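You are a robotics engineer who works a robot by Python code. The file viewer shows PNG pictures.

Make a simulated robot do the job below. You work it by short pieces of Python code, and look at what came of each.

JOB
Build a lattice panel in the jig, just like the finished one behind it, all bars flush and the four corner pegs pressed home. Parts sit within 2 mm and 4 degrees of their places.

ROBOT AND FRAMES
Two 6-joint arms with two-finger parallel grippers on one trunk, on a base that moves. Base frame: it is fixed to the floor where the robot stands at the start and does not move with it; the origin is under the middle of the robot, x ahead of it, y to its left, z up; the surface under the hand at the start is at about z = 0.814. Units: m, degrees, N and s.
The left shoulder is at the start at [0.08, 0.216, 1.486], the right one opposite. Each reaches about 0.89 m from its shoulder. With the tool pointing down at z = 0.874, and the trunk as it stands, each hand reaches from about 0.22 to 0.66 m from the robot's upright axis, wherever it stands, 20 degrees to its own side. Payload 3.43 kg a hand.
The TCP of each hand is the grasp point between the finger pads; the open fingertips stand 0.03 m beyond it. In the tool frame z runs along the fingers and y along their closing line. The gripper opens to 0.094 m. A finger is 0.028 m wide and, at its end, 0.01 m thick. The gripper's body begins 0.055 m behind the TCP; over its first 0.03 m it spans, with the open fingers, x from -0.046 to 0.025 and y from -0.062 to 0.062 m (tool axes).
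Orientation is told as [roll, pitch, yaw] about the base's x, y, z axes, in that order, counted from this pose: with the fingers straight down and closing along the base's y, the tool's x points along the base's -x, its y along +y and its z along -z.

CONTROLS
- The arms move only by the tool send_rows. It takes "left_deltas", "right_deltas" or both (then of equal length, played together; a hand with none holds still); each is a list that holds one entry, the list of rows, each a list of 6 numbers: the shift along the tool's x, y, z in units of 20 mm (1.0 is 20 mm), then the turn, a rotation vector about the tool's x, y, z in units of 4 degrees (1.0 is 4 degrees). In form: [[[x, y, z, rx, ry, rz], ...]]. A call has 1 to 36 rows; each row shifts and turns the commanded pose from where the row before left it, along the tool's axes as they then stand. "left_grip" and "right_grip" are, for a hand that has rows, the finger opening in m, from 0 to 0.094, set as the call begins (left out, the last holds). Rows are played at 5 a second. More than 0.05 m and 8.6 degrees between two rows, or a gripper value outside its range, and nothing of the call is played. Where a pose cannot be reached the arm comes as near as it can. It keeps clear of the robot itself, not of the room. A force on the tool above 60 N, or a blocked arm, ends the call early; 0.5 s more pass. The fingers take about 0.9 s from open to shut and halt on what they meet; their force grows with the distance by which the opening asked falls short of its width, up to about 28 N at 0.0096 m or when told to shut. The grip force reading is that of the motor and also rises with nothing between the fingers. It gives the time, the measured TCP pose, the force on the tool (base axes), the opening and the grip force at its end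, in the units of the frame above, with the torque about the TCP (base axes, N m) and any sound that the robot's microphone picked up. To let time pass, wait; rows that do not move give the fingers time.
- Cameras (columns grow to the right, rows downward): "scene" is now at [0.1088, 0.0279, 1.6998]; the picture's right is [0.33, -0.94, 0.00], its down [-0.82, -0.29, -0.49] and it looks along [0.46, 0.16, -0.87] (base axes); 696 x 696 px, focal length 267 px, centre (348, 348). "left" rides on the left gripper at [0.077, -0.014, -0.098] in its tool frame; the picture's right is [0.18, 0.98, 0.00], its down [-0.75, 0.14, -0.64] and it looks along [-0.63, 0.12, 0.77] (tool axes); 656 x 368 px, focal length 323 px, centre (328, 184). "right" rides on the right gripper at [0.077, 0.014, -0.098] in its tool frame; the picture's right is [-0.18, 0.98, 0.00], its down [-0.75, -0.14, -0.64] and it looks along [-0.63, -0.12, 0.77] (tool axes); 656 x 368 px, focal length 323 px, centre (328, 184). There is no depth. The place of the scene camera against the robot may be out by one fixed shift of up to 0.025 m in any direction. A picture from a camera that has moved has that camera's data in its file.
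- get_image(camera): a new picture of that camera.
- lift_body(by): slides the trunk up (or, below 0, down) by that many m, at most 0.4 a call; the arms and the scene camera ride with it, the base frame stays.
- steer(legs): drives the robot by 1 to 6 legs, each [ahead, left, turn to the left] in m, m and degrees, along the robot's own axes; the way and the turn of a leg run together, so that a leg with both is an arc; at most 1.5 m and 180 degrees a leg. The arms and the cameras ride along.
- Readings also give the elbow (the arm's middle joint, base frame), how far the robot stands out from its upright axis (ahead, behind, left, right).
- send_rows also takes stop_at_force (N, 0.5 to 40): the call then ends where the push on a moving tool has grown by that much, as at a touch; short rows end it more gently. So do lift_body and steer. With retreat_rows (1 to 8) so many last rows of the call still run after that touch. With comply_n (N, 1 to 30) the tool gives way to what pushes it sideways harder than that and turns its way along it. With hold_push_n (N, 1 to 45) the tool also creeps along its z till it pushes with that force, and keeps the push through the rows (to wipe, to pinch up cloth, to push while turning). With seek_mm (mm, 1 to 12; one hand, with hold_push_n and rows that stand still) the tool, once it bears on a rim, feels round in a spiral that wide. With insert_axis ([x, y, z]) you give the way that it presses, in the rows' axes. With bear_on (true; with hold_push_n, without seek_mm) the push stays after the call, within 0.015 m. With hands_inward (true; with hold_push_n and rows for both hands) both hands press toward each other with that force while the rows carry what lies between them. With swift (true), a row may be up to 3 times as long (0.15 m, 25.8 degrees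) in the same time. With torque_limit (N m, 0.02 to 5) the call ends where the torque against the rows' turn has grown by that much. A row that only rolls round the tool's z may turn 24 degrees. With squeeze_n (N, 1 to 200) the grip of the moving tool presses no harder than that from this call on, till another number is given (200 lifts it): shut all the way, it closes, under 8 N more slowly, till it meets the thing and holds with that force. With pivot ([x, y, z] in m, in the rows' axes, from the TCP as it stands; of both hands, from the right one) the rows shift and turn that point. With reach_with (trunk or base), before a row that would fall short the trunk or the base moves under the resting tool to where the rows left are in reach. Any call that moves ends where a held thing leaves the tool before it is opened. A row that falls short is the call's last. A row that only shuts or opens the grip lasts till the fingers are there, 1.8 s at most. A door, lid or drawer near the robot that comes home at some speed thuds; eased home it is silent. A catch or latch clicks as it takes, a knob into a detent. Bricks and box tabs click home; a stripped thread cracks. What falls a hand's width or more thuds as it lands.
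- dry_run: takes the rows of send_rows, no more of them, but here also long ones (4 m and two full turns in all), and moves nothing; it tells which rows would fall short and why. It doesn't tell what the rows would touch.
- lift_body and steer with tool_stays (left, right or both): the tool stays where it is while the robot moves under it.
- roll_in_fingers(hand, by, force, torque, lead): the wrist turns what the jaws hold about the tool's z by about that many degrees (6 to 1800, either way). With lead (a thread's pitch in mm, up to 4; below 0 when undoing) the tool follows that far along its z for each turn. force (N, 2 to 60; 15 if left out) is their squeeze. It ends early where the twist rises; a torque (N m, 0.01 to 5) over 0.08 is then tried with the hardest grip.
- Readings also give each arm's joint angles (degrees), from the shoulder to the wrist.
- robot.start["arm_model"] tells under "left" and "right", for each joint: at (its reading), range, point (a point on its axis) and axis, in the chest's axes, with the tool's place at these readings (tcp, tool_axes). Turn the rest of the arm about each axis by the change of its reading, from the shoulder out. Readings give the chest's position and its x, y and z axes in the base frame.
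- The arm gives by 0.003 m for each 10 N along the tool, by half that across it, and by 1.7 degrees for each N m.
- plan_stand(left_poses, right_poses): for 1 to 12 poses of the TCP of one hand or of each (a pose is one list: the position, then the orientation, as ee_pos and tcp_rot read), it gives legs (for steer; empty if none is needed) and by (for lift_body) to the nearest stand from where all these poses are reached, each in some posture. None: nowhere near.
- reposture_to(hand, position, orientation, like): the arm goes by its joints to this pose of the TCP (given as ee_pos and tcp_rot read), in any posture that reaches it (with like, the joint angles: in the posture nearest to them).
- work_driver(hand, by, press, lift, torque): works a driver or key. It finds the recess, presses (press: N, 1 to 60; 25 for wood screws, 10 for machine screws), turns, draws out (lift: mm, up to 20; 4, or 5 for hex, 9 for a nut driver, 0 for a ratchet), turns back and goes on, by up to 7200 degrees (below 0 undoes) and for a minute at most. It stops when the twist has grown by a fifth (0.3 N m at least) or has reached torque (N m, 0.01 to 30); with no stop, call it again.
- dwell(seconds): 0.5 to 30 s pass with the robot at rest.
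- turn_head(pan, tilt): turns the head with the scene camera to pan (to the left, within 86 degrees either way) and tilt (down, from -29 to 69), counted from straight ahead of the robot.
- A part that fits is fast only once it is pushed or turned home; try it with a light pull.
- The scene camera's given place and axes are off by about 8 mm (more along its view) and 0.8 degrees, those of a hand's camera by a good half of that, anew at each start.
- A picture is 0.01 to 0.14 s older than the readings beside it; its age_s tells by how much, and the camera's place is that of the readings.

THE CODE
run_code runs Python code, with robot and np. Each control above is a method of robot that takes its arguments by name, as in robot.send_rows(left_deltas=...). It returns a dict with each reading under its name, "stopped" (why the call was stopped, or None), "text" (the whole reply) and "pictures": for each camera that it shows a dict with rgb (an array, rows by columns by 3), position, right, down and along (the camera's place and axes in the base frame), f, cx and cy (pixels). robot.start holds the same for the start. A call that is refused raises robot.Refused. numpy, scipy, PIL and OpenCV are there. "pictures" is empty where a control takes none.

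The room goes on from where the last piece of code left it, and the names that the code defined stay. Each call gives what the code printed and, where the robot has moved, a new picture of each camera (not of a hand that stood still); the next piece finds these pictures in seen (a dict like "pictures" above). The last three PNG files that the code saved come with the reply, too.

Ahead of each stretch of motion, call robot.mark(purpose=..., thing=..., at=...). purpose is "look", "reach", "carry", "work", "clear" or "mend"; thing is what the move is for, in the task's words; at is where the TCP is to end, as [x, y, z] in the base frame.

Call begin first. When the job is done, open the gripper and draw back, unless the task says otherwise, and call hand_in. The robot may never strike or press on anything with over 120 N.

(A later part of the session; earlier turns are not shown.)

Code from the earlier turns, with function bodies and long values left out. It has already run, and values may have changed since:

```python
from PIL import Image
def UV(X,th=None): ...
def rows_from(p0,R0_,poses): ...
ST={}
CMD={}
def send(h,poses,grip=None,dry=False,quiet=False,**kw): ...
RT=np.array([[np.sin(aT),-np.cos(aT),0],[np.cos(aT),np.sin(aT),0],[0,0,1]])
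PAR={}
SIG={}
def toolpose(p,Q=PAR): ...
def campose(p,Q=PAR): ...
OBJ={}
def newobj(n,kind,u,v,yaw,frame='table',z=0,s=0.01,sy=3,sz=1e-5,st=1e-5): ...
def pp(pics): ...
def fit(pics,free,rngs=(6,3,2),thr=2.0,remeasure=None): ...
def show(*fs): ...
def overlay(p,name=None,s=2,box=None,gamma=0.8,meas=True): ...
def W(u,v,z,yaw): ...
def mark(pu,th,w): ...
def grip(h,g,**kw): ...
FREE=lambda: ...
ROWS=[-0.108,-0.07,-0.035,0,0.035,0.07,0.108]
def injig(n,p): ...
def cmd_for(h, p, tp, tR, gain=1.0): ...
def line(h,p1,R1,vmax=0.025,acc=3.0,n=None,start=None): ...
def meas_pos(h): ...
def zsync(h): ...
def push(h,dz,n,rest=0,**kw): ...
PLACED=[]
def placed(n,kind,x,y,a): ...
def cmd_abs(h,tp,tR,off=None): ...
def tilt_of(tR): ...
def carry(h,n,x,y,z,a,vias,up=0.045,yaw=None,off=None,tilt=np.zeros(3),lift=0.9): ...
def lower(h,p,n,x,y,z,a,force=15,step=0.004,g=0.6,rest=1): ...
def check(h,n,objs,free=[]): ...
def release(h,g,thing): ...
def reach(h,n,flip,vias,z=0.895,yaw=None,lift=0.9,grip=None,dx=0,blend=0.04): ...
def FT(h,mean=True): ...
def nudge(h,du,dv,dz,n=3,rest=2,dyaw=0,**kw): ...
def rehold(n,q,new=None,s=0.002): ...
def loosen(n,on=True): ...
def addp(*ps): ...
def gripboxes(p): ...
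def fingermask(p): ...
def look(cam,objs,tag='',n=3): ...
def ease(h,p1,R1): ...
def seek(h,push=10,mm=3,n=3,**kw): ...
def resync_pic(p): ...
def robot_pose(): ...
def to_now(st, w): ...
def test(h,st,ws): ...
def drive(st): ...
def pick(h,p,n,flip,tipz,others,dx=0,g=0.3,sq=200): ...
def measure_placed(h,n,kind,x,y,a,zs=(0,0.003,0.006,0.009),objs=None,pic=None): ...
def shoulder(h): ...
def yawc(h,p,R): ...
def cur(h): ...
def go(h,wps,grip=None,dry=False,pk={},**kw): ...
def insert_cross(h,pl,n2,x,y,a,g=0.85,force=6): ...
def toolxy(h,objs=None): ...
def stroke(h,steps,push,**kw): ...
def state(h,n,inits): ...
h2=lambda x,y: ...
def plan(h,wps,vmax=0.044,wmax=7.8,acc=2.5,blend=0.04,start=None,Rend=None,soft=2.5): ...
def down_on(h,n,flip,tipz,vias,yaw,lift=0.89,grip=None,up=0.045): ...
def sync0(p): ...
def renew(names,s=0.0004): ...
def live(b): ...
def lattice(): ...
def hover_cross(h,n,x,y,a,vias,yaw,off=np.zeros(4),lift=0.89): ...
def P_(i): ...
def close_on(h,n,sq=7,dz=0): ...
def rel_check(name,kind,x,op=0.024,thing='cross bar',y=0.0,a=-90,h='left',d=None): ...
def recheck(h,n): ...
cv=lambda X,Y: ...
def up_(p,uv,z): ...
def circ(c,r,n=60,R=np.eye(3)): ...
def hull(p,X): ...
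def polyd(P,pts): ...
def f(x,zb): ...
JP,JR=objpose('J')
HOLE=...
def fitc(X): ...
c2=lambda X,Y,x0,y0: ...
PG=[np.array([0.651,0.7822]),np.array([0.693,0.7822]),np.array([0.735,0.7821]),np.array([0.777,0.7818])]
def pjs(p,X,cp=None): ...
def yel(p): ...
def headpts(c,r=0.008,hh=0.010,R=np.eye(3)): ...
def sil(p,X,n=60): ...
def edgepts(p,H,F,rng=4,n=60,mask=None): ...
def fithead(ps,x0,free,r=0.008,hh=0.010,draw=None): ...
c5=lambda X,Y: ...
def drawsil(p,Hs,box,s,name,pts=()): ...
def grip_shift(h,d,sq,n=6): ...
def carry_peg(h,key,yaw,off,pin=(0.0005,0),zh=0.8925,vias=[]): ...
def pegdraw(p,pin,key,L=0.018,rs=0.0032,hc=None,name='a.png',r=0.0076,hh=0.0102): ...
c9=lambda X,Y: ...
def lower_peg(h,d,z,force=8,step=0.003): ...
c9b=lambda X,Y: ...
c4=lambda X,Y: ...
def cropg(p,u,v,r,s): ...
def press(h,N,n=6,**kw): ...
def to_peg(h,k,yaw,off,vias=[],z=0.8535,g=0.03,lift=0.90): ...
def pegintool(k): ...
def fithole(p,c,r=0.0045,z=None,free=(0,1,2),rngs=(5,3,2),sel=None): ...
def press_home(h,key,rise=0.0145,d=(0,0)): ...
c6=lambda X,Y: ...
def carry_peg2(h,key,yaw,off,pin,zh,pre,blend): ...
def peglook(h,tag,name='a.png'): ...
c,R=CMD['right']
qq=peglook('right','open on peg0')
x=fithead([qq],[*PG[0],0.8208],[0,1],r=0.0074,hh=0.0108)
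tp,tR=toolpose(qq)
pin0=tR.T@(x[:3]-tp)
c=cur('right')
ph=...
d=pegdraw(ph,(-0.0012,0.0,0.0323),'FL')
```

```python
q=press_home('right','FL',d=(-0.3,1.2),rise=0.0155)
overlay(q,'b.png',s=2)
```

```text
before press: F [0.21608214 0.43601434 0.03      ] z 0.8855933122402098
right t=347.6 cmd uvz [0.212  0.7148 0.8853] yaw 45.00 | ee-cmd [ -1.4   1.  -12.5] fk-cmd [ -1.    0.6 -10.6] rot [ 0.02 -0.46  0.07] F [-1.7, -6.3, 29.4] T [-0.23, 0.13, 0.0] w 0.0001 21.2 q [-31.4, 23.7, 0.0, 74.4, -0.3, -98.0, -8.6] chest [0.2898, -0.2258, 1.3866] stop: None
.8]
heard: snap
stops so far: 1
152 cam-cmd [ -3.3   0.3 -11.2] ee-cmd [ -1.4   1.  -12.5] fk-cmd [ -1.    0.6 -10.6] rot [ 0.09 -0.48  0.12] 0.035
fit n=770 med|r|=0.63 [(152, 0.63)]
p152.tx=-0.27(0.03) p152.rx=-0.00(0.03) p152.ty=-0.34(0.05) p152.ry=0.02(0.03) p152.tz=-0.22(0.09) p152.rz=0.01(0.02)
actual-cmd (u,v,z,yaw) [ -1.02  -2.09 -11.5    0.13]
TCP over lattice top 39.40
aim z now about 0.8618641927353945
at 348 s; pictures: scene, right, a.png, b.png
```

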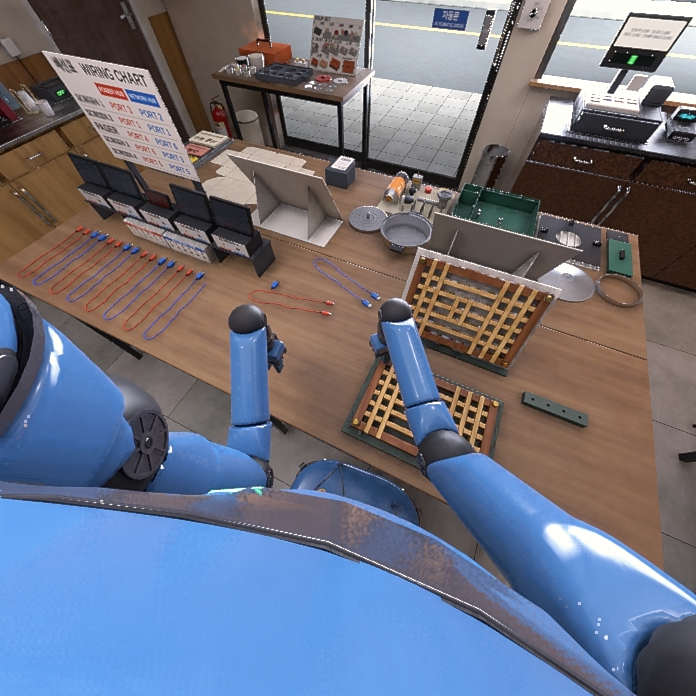

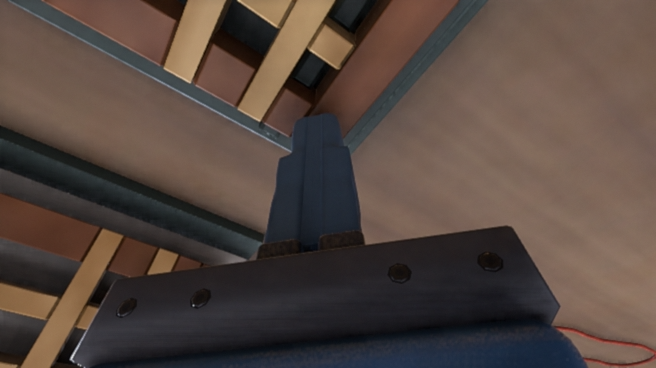

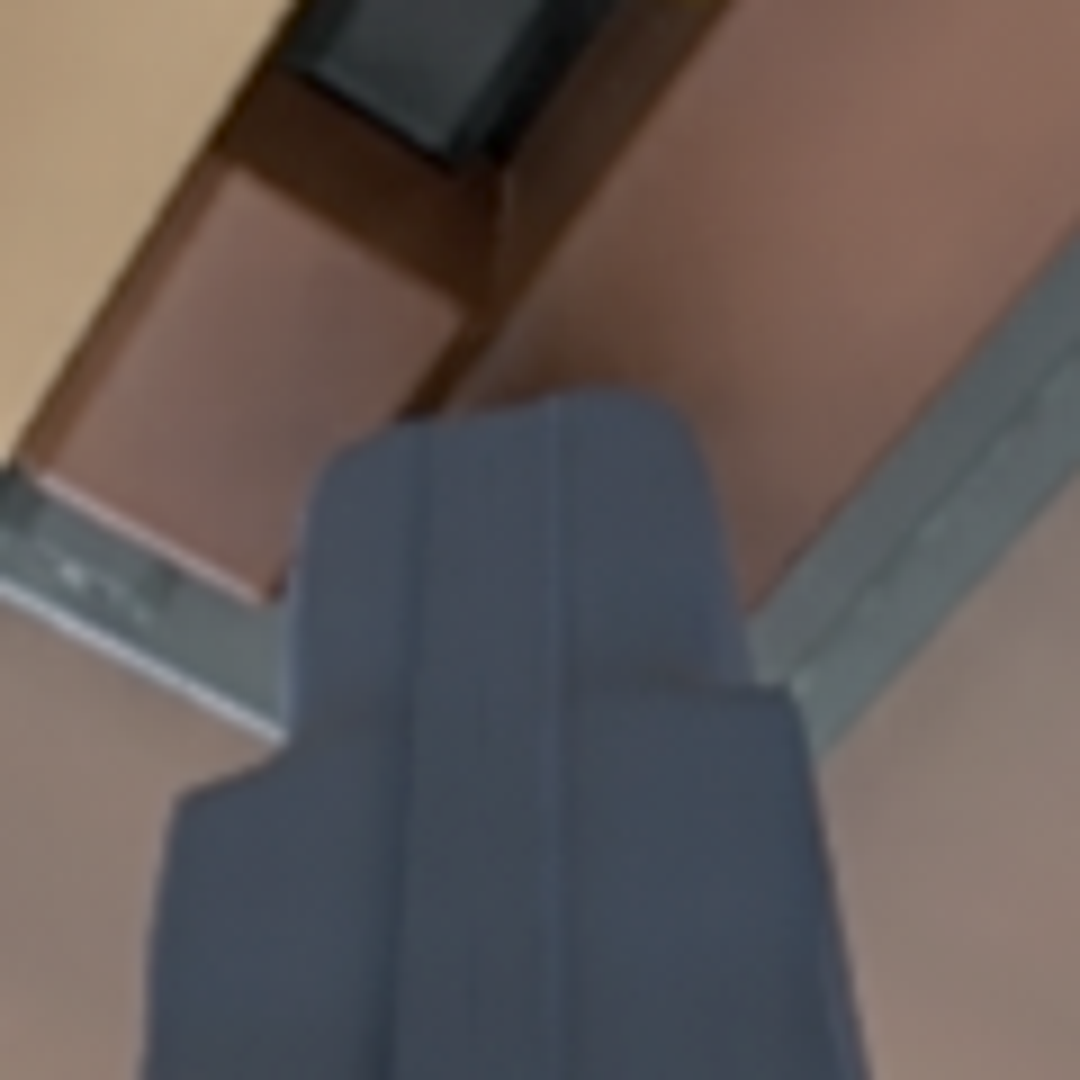

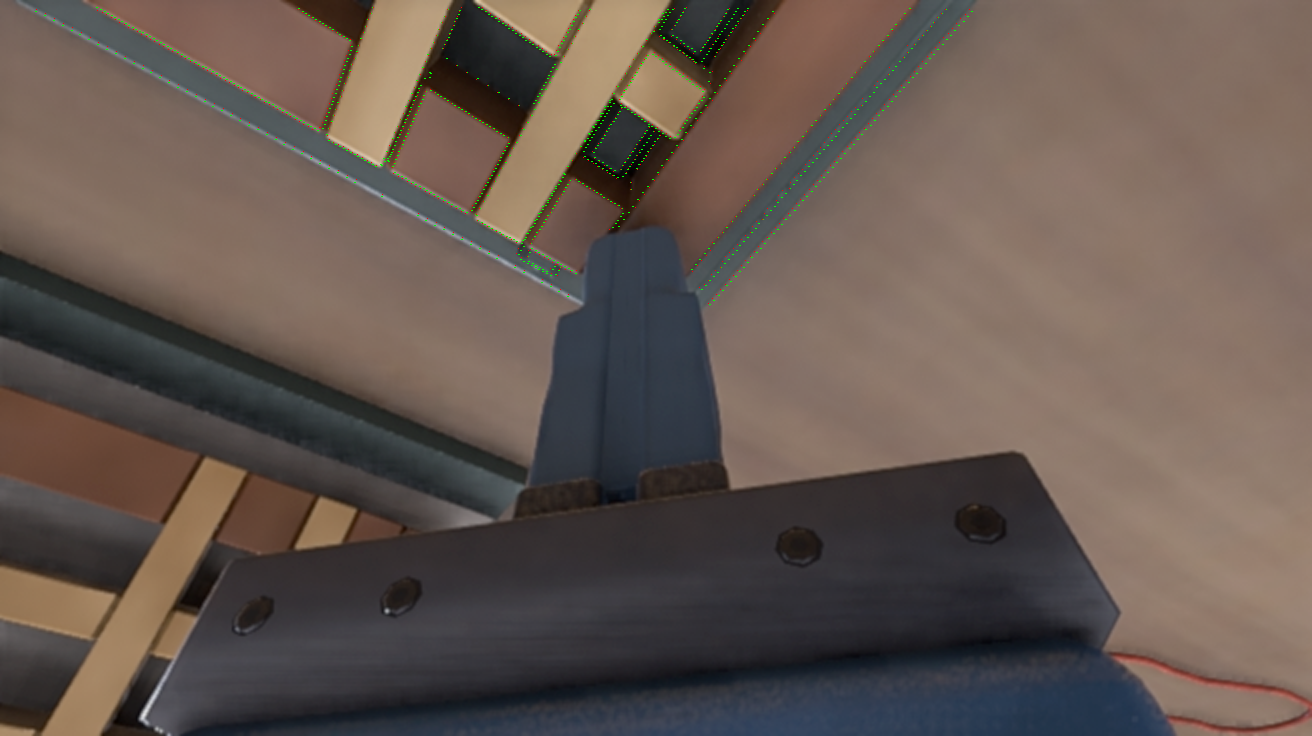

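```python
cq,Rq=campose(q);tq,tRq=toolpose(q);camT=tRq.T@(cq-tq);camRr=tRq.T@Rq
corn=np.array([JP+JR@np.array([sx*0.18,sy*0.119,0.02]) for sx,sy in ((1,1),(1,-1),(-1,-1),(-1,1))])
def retreat(w,tilt):
    a=np.radians(w[3]);ty=RT.T@np.array([-np.cos(a),-np.sin(a),0]);c=cur('right');c0,R=CMD['right']
    ps=[(c0+[0,0,z],R) for z in (0.006,0.016)]
    ps+=plan('right',[W(c[0],c[1],0.915,c[3]),W(*w)],start=ps[-1],blend=[0.02],acc=1.5,Rend=-ty*np.radians(tilt))
    return ps
for w,tilt in (((0.62,0.52,1.02,65),18),((0.62,0.55,1.05,75),18),((0.64,0.58,1.05,85),20),((0.60,0.52,1.05,65),14)):
    ps=retreat(w,tilt);p,R=ps[-1];tR=RT@R;t=np.array([*UV(p),p[2]])
    r=robot.dry_run(right_deltas=[rows_from(*CMD['right'],ps)])
    print(w,len(ps),np.round(tR[:,2],2),np.round(pjs(q,corn,(t+tR@camT,tR@camRr))).tolist(),r['text'][:160])
```

```text
(0.62, 0.52, 1.02, 65) 18 [-0.28  0.13 -0.95] [[200.0, 130.0], [388.0, 4.0], [486.0, 183.0], [358.0, 227.0]] right hand would fall short: row 10, 11, 12, 13, 14, 15, 16 (row 10: joint 5 at its end (1 is at the shoulder); short by 0.044 m and 2.0 degrees; no clear postu
(0.62, 0.55, 1.05, 75) 19 [-0.3   0.08 -0.95] [[192.0, 86.0], [406.0, -19.0], [454.0, 179.0], [329.0, 214.0]] right hand would fall short: row 8, 9, 10, 11, 12, 13, 14, 15, 16, 18 (row 8: joint 5 at its end (1 is at the shoulder); short by 0.008 m and 1.0 degrees; no cl
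(0.64, 0.58, 1.05, 85) 19 [-0.34  0.03 -0.94] [[197.0, 68.0], [430.0, 0.0], [427.0, 185.0], [305.0, 208.0]] right hand would fall short: row 8, 9, 10, 11, 12, 13, 14, 15, 16, 17 (row 8: joint 5 at its end (1 is at the shoulder); short by 0.011 m and 1.0 degrees; no cl
(0.6, 0.52, 1.05, 65) 18 [-0.22  0.1  -0.97] [[194.0, 116.0], [372.0, -16.0], [480.0, 180.0], [354.0, 228.0]] right hand would fall short: row 8, 9, 10, 11, 12, 13, 14, 15, 16 (row 8: joint 5 at its end (1 is at the shoulder); short by 0.027 m and 1.0 degrees; no clear
at 348 s; pictures: scene
```

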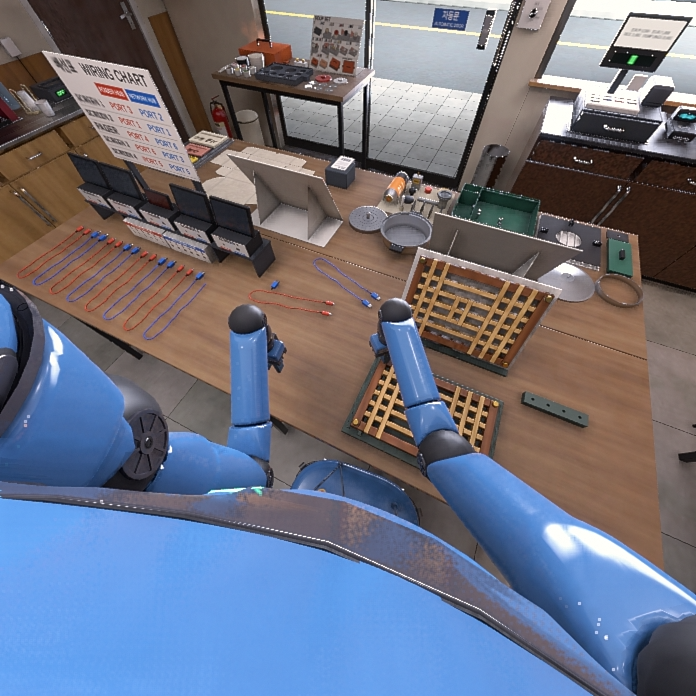

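```python
for w,tilt in (((0.58,0.50,0.97,45),28),((0.60,0.52,0.96,55),28),((0.56,0.50,0.99,40),30),((0.64,0.55,0.95,60),28),((0.66,0.58,0.95,70),26),((0.60,0.50,0.95,50),30)):
    ps=retreat(w,tilt);p,R=ps[-1];tR=RT@R;t=np.array([*UV(p),p[2]])
    r=robot.dry_run(right_deltas=[rows_from(*CMD['right'],ps)])
    print(w,len(ps),np.round(tR[:,2],2),np.round(pjs(q,corn,(t+tR@camT,tR@camRr))).tolist(),r['text'][:160])
```

```text
(0.58, 0.5, 0.97, 45) 17 [-0.33  0.33 -0.88] [[212.0, 146.0], [346.0, -39.0], [574.0, 121.0], [419.0, 190.0]] right hand would fall short: row 13, 14, 15, 16 (row 13: the arm would meet the robot's body; short by 0.039 m and 2.0 degrees; no clear posture reaches the las
(0.6, 0.52, 0.96, 55) 17 [-0.38  0.27 -0.88] [[201.0, 144.0], [395.0, -22.0], [540.0, 150.0], [393.0, 203.0]] right hand would fall short: row 13, 14, 15, 16 (row 13: the arm would meet the robot's body; short by 0.033 m and 2.0 degrees; no clear posture reaches the las
(0.56, 0.5, 0.99, 40) 17 [-0.32  0.38 -0.87] [[210.0, 123.0], [311.0, -93.0], [591.0, 79.0], [430.0, 164.0]] right hand would fall short: row 13, 14, 15, 16 (row 13: the arm would meet the robot's body; short by 0.03 m and 2.0 degrees; no clear posture reaches the last
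(0.64, 0.55, 0.95, 60) 18 [-0.41  0.23 -0.88] [[235.0, 150.0], [468.0, 9.0], [543.0, 167.0], [397.0, 211.0]] right hand would fall short: row 14, 15, 16 (row 14: joint 5 at its end (1 is at the shoulder); short by 0.009 m and 1.0 degrees; the last pose is in reach with
(0.66, 0.58, 0.95, 70) 18 [-0.41  0.15 -0.9 ] [[240.0, 149.0], [498.0, 39.0], [511.0, 192.0], [373.0, 226.0]] right hand would fall short: row 13, 14, 15, 16 (row 13: joint 5 at its end (1 is at the shoulder); short by 0.022 m and 2.0 degrees; the last pose is in reach 
(0.6, 0.5, 0.95, 50) 17 [-0.38  0.32 -0.87] [[210.0, 157.0], [373.0, 0.0], [553.0, 143.0], [405.0, 198.0]] right hand would fall short: row 12, 13, 14, 15, 16 (row 12: the arm would meet the robot's body; short by 0.015 m and 1.0 degrees; no clear posture reaches the
at 348 s; pictures: scene
```

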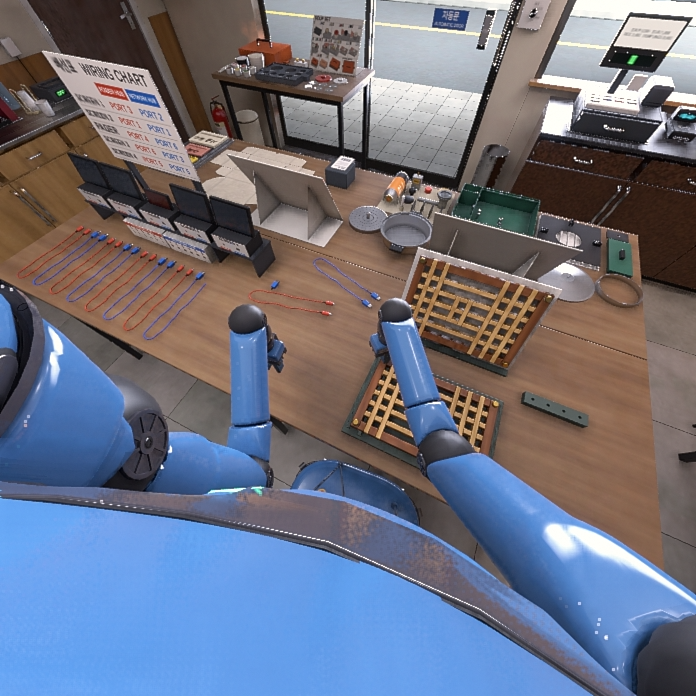

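```python
for w,tilt in (((0.66,0.58,0.93,62),26),((0.66,0.60,0.93,65),24),((0.68,0.60,0.925,65),22),((0.65,0.58,0.94,55),26),((0.68,0.62,0.93,70),20)):
    ps=retreat(w,tilt);p,R=ps[-1];tR=RT@R;t=np.array([*UV(p),p[2]])
    r=robot.dry_run(right_deltas=[rows_from(*CMD['right'],ps)])
    print(w,len(ps),np.round(tR[:,2],2),np.round(pjs(q,corn,(t+tR@camT,tR@camRr))).tolist(),r['text'][:160])
```

```text
(0.66, 0.58, 0.93, 62) 18 [-0.39  0.21 -0.9 ] [[265.0, 169.0], [531.0, 36.0], [563.0, 189.0], [411.0, 230.0]] right hand would fall short: row 15, 16 (row 15: joint 5 at its end (1 is at the shoulder); short by 0.015 m and 1.0 degrees; the last pose is in reach with the
(0.66, 0.6, 0.93, 65) 18 [-0.37  0.17 -0.91] [[271.0, 167.0], [557.0, 35.0], [562.0, 200.0], [409.0, 239.0]] right hand would fall short: row 15, 16 (row 15: joint 5 at its end (1 is at the shoulder); short by 0.019 m and 1.0 degrees; the last pose is in reach with the
(0.68, 0.6, 0.925, 65) 18 [-0.34  0.16 -0.93] [[286.0, 185.0], [560.0, 66.0], [567.0, 216.0], [416.0, 253.0]] right hand would fall short: row 15, 16 (row 15: joint 5 at its end (1 is at the shoulder); short by 0.02 m and 1.0 degrees; the last pose is in reach with the 
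(0.65, 0.58, 0.94, 55) 18 [-0.36  0.25 -0.9 ] [[278.0, 158.0], [540.0, -12.0], [607.0, 164.0], [440.0, 217.0]] right hand would fall short: row 16 (row 16: joint 5 at its end (1 is at the shoulder); short by 0.01 m and 1.0 degrees; the last pose is in reach with the trun
(0.68, 0.62, 0.93, 70) 18 [-0.32  0.12 -0.94] [[288.0, 180.0], [572.0, 71.0], [551.0, 228.0], [404.0, 261.0]] right hand would fall short: row 14, 15, 16 (row 14: joint 5 at its end (1 is at the shoulder); short by 0.019 m and 1.0 degrees; the last pose is in reach with
at 348 s; pictures: scene
```

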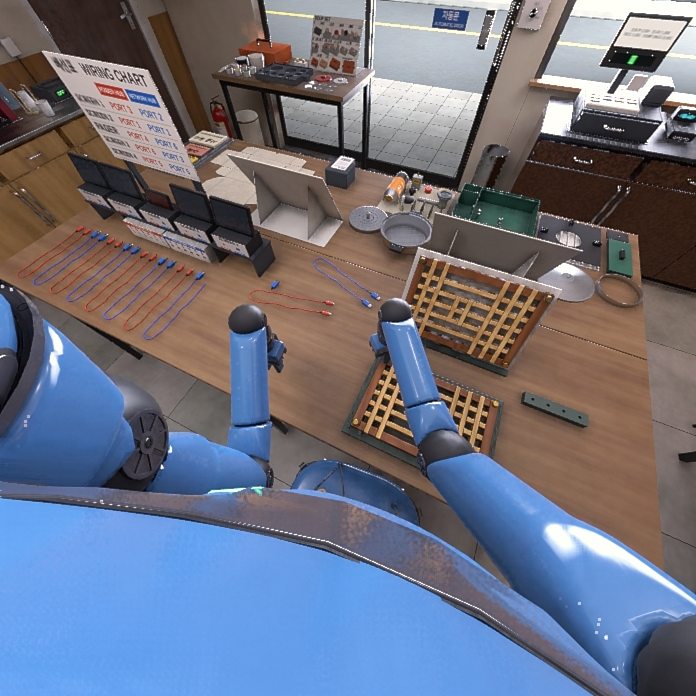

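```python
for w,tilt in (((0.65,0.57,0.915,58),27),((0.65,0.58,0.91,60),26),((0.64,0.57,0.92,55),28),((0.66,0.59,0.90,62),25)):
    ps=retreat(w,tilt);p,R=ps[-1];tR=RT@R;t=np.array([*UV(p),p[2]])
    r=robot.dry_run(right_deltas=[rows_from(*CMD['right'],ps)])
    print(w,len(ps),np.round(tR[:,2],2),np.round(pjs(q,corn,(t+tR@camT,tR@camRr))).tolist(),r['text'][:160])
```

```text
(0.65, 0.57, 0.915, 58) 18 [-0.39  0.24 -0.89] [[262.0, 180.0], [530.0, 38.0], [584.0, 187.0], [423.0, 230.0]] every row is in reach
(0.65, 0.58, 0.91, 60) 18 [-0.38  0.22 -0.9 ] [[263.0, 184.0], [547.0, 44.0], [582.0, 196.0], [421.0, 238.0]] every row is in reach
(0.64, 0.57, 0.92, 55) 17 [-0.38  0.27 -0.88] [[263.0, 171.0], [530.0, 8.0], [601.0, 170.0], [433.0, 219.0]] every row is in reach
(0.66, 0.59, 0.9, 62) 18 [-0.37  0.2  -0.91] [[273.0, 196.0], [569.0, 67.0], [581.0, 211.0], [421.0, 249.0]] every row is in reach
at 348 s; pictures: scene
```

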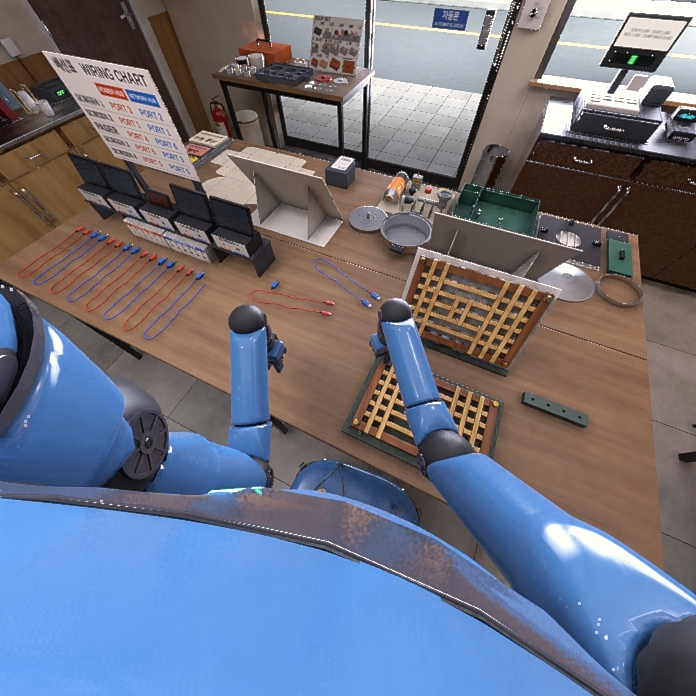

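```python
w=(0.65,0.57,0.915,58);mark('clear','lattice panel',w)
a=np.radians(w[3]);ty=RT.T@np.array([-np.cos(a),-np.sin(a),0]);c=cur('right');c0,R=CMD['right']
ps=[(c0+[0,0,z],R) for z in (0.013,0.025)]
ps+=plan('right',[W(c[0],c[1],0.915,c[3]),W(*w)],start=ps[-1],blend=[0.02],acc=1.2,Rend=-ty*np.radians(27))
r=robot.dry_run(right_deltas=[rows_from(*CMD['right'],ps)]);print(r['text'][:200]);assert 'every row' in r['text']
r=send('right',ps,grip=0.08);print(r['text'][r['text'].find('head pan'):][25:300])
qf=look('right',['J']+PLACED,'final',n=7)
Image.fromarray((255*(qf['rgb'][0:260,220:656]/255.)**0.8).astype(np.uint8)).resize((1526,910),Image.LANCZOS).save('a.png')
sf=look('scene',['J']+PLACED,'final',n=7)
Image.fromarray(sf['rgb'][235:510,325:600]).resize((1100,1100),Image.LANCZOS).save('b.png')
```

```text
every row is in reach
right t=351.2 cmd uvz [0.65  0.57  0.915] yaw 58.00 | ee-cmd [-0.6  1.3 -1.8] fk-cmd [ 0.7  1.4 -0.6] rot [-0.26 -0.19 -0.17] F [-0.3, -0.4, -0.2] T [-0.01, 0.0, 0.01] w 0.0796 0.0 q [52.0, -7.2, 0.0, 117.6, 28.7, -114.5, -93.6] chest [0.2937, -0.2229, 1.3855] stop: None
.8]
stops so far: 1
at 351 s; pictures: scene, right, a.png, b.png
```

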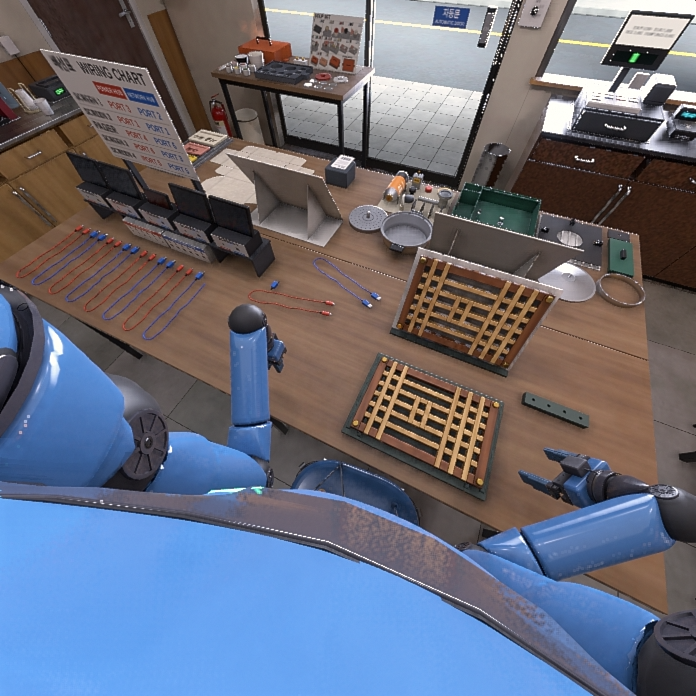

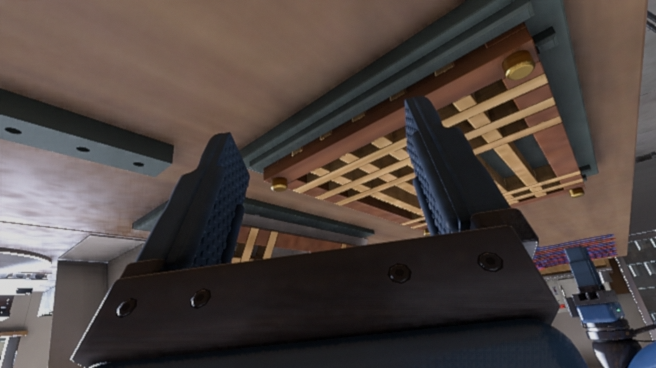

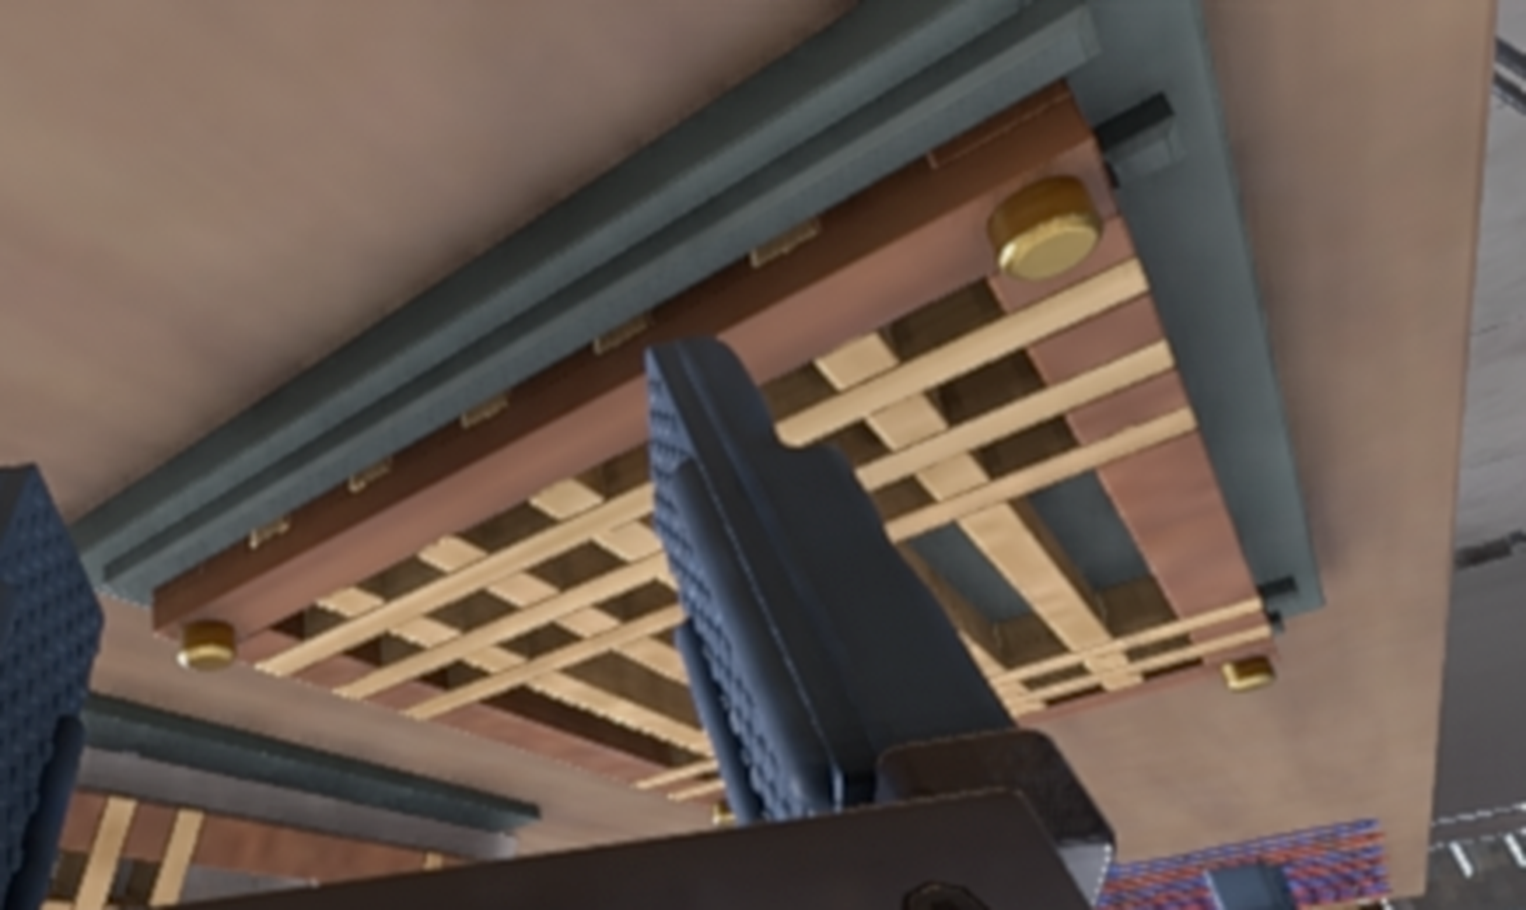

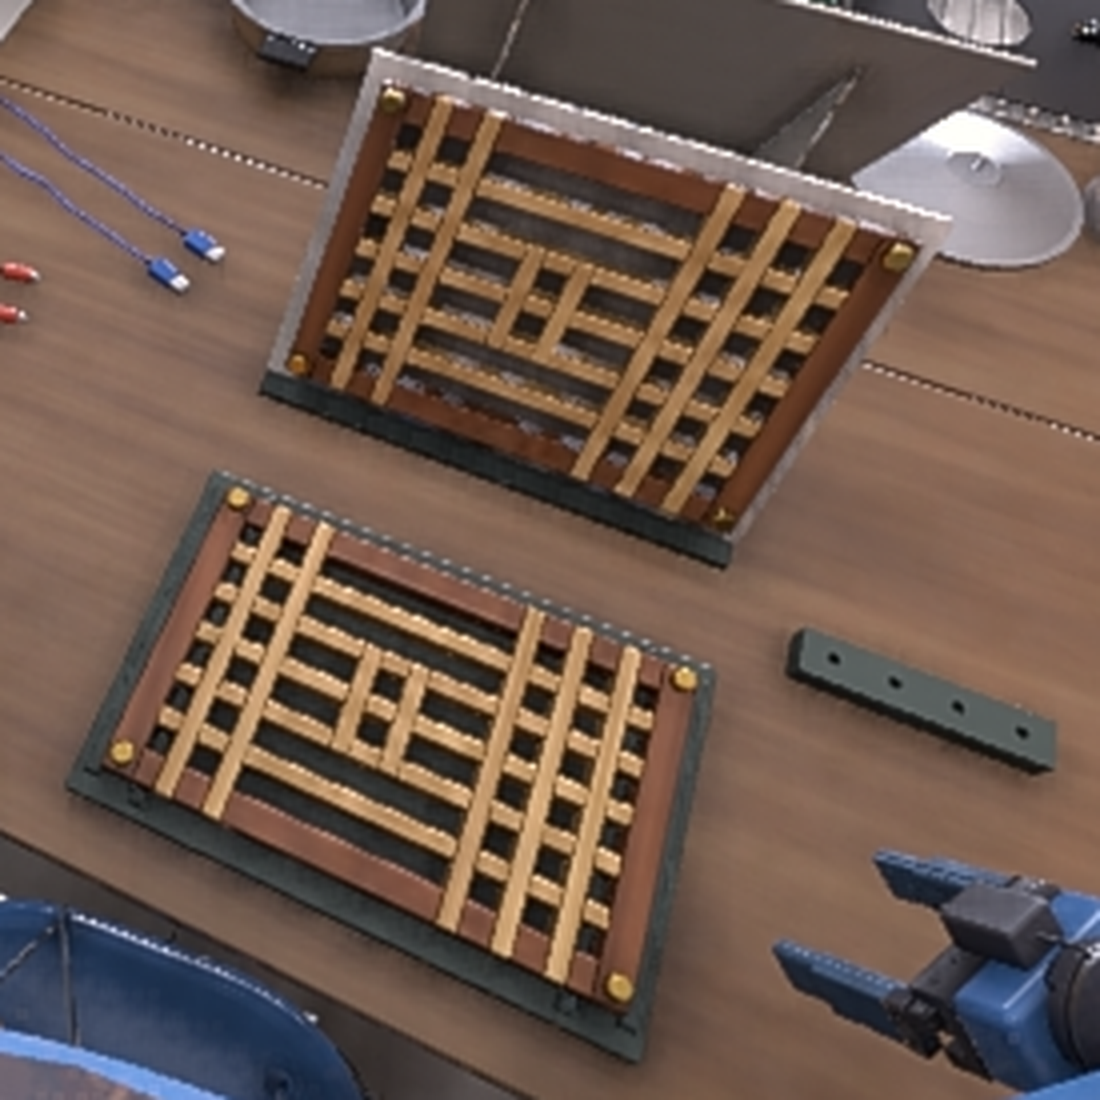

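```python
ren=[]
for o in PLACED:
    nm=o.split('~')[0];x0={'C0':-134,'C1':-99,'C2':-35,'C3':0,'C4':64,'C5':99,'C6':134,'KL':-169,'KR':169}.get(nm,0)*1e-3;y0=ROWS[int(nm[1])] if nm[0]=='R' else 0
    a0=round(np.degrees(PAR[o+'.a'])/90)*90
    n='F'+nm;newobj(n,OBJ[o]['kind'],x0,y0,a0,frame='J',s=0.002,sy=1.0,sz=0.003);SIG[n+'.b']=np.radians(1);SIG[n+'.c']=np.radians(1);ren.append((n,x0,y0,a0))
qf['mask']=fingermask(qf)
PS=[P_(143),P_(146),P_(152),P_(149),qf]
for p in PS:
    p['objs']=['J']+[r[0] for r in ren]
    for k in ('tx','ty','tz'): SIG['p%d.%s'%(p['id'],k)]=0.003
fit([qf],pp([qf]),rngs=(8,5,3))
fit(PS,pp(PS)+[r[0]+'.' for r in ren],rngs=(3,2,2))
for n,x0,y0,a0 in ren: print(n,'dx %.2f dy %.2f z %.2f yaw %.2f pitch %.2f roll %.2f'%((PAR[n+'.x']-x0)*1e3,(PAR[n+'.y']-y0)*1e3,PAR[n+'.z']*1e3,np.degrees(PAR[n+'.a'])-a0,np.degrees(PAR[n+'.b']),np.degrees(PAR[n+'.c'])))
ims=[]
for k in ('NR','FR','NL'):
    u,v=pjs(qf,[HOLE[k]+[0,0,0.005]])[0].astype(int);drawsil(qf,[sil(qf,headpts(HOLE[k],0.0075,0.0102))],(u-22,v-22,u+22,v+22),10,'t.png');ims.append(np.array(Image.open('t.png')))
Image.fromarray(np.hstack(ims)).save('a.png')
print(ST['left_gripper_width'],ST['right_gripper_width'])
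```

```text
fit n=1718 med|r|=0.32 [(153, 0.32)]
fit n=7085 med|r|=0.22 [(143, 0.18), (146, 0.21), (152, 0.34), (149, 0.37), (153, 0.22)]
FR0 dx -0.26 dy -0.34 z 1.18 yaw -0.15 pitch -0.12 roll -0.44
FR1 dx -0.02 dy -0.09 z 1.03 yaw -0.19 pitch -0.22 roll 0.28
FR2 dx -0.01 dy 0.33 z 0.86 yaw -0.16 pitch -0.06 roll 1.44
FR3 dx -0.03 dy 0.55 z 0.87 yaw -0.16 pitch -0.06 roll 1.98
FR4 dx 0.11 dy 0.11 z 1.04 yaw -0.15 pitch -0.06 roll 1.25
FR5 dx 0.12 dy 0.09 z 1.05 yaw -0.08 pitch 0.03 roll 1.65
FR6 dx -0.21 dy -0.41 z 0.87 yaw -0.10 pitch -0.06 roll 0.21
FC3 dx -0.26 dy -0.17 z 0.85 yaw -0.14 pitch -0.13 roll 1.47
FC4 dx -0.20 dy -0.13 z 0.57 yaw -0.19 pitch -0.13 roll 0.53
FC1 dx -0.01 dy 0.10 z 0.63 yaw -0.07 pitch 0.12 roll -0.25
FC0 dx -0.05 dy 0.26 z 0.63 yaw 0.00 pitch 0.12 roll -0.32
FC5 dx -0.24 dy -0.36 z 0.37 yaw -0.16 pitch 0.02 roll -0.32
FC6 dx -0.05 dy -0.51 z 0.44 yaw -0.17 pitch -0.06 roll -0.21
FKR dx -0.42 dy -0.63 z 0.50 yaw -0.06 pitch -0.01 roll -0.69
FKL dx -0.27 dy 1.06 z -0.07 yaw -0.15 pitch 0.45 roll 0.94
FC2 dx 0.18 dy -0.27 z 1.09 yaw 0.26 pitch -0.26 roll -1.56
0.0237 0.0796
at 351 s; pictures: t.png, a.png
```

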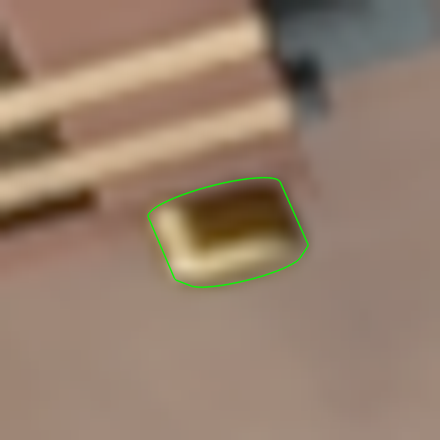

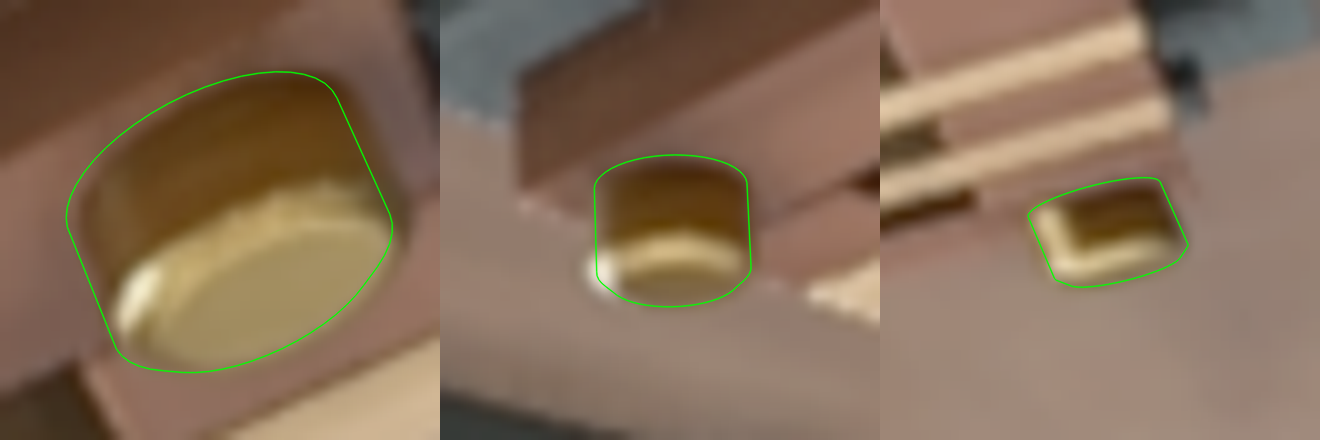

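Request:
hand_in()

```text
Handed in.
```

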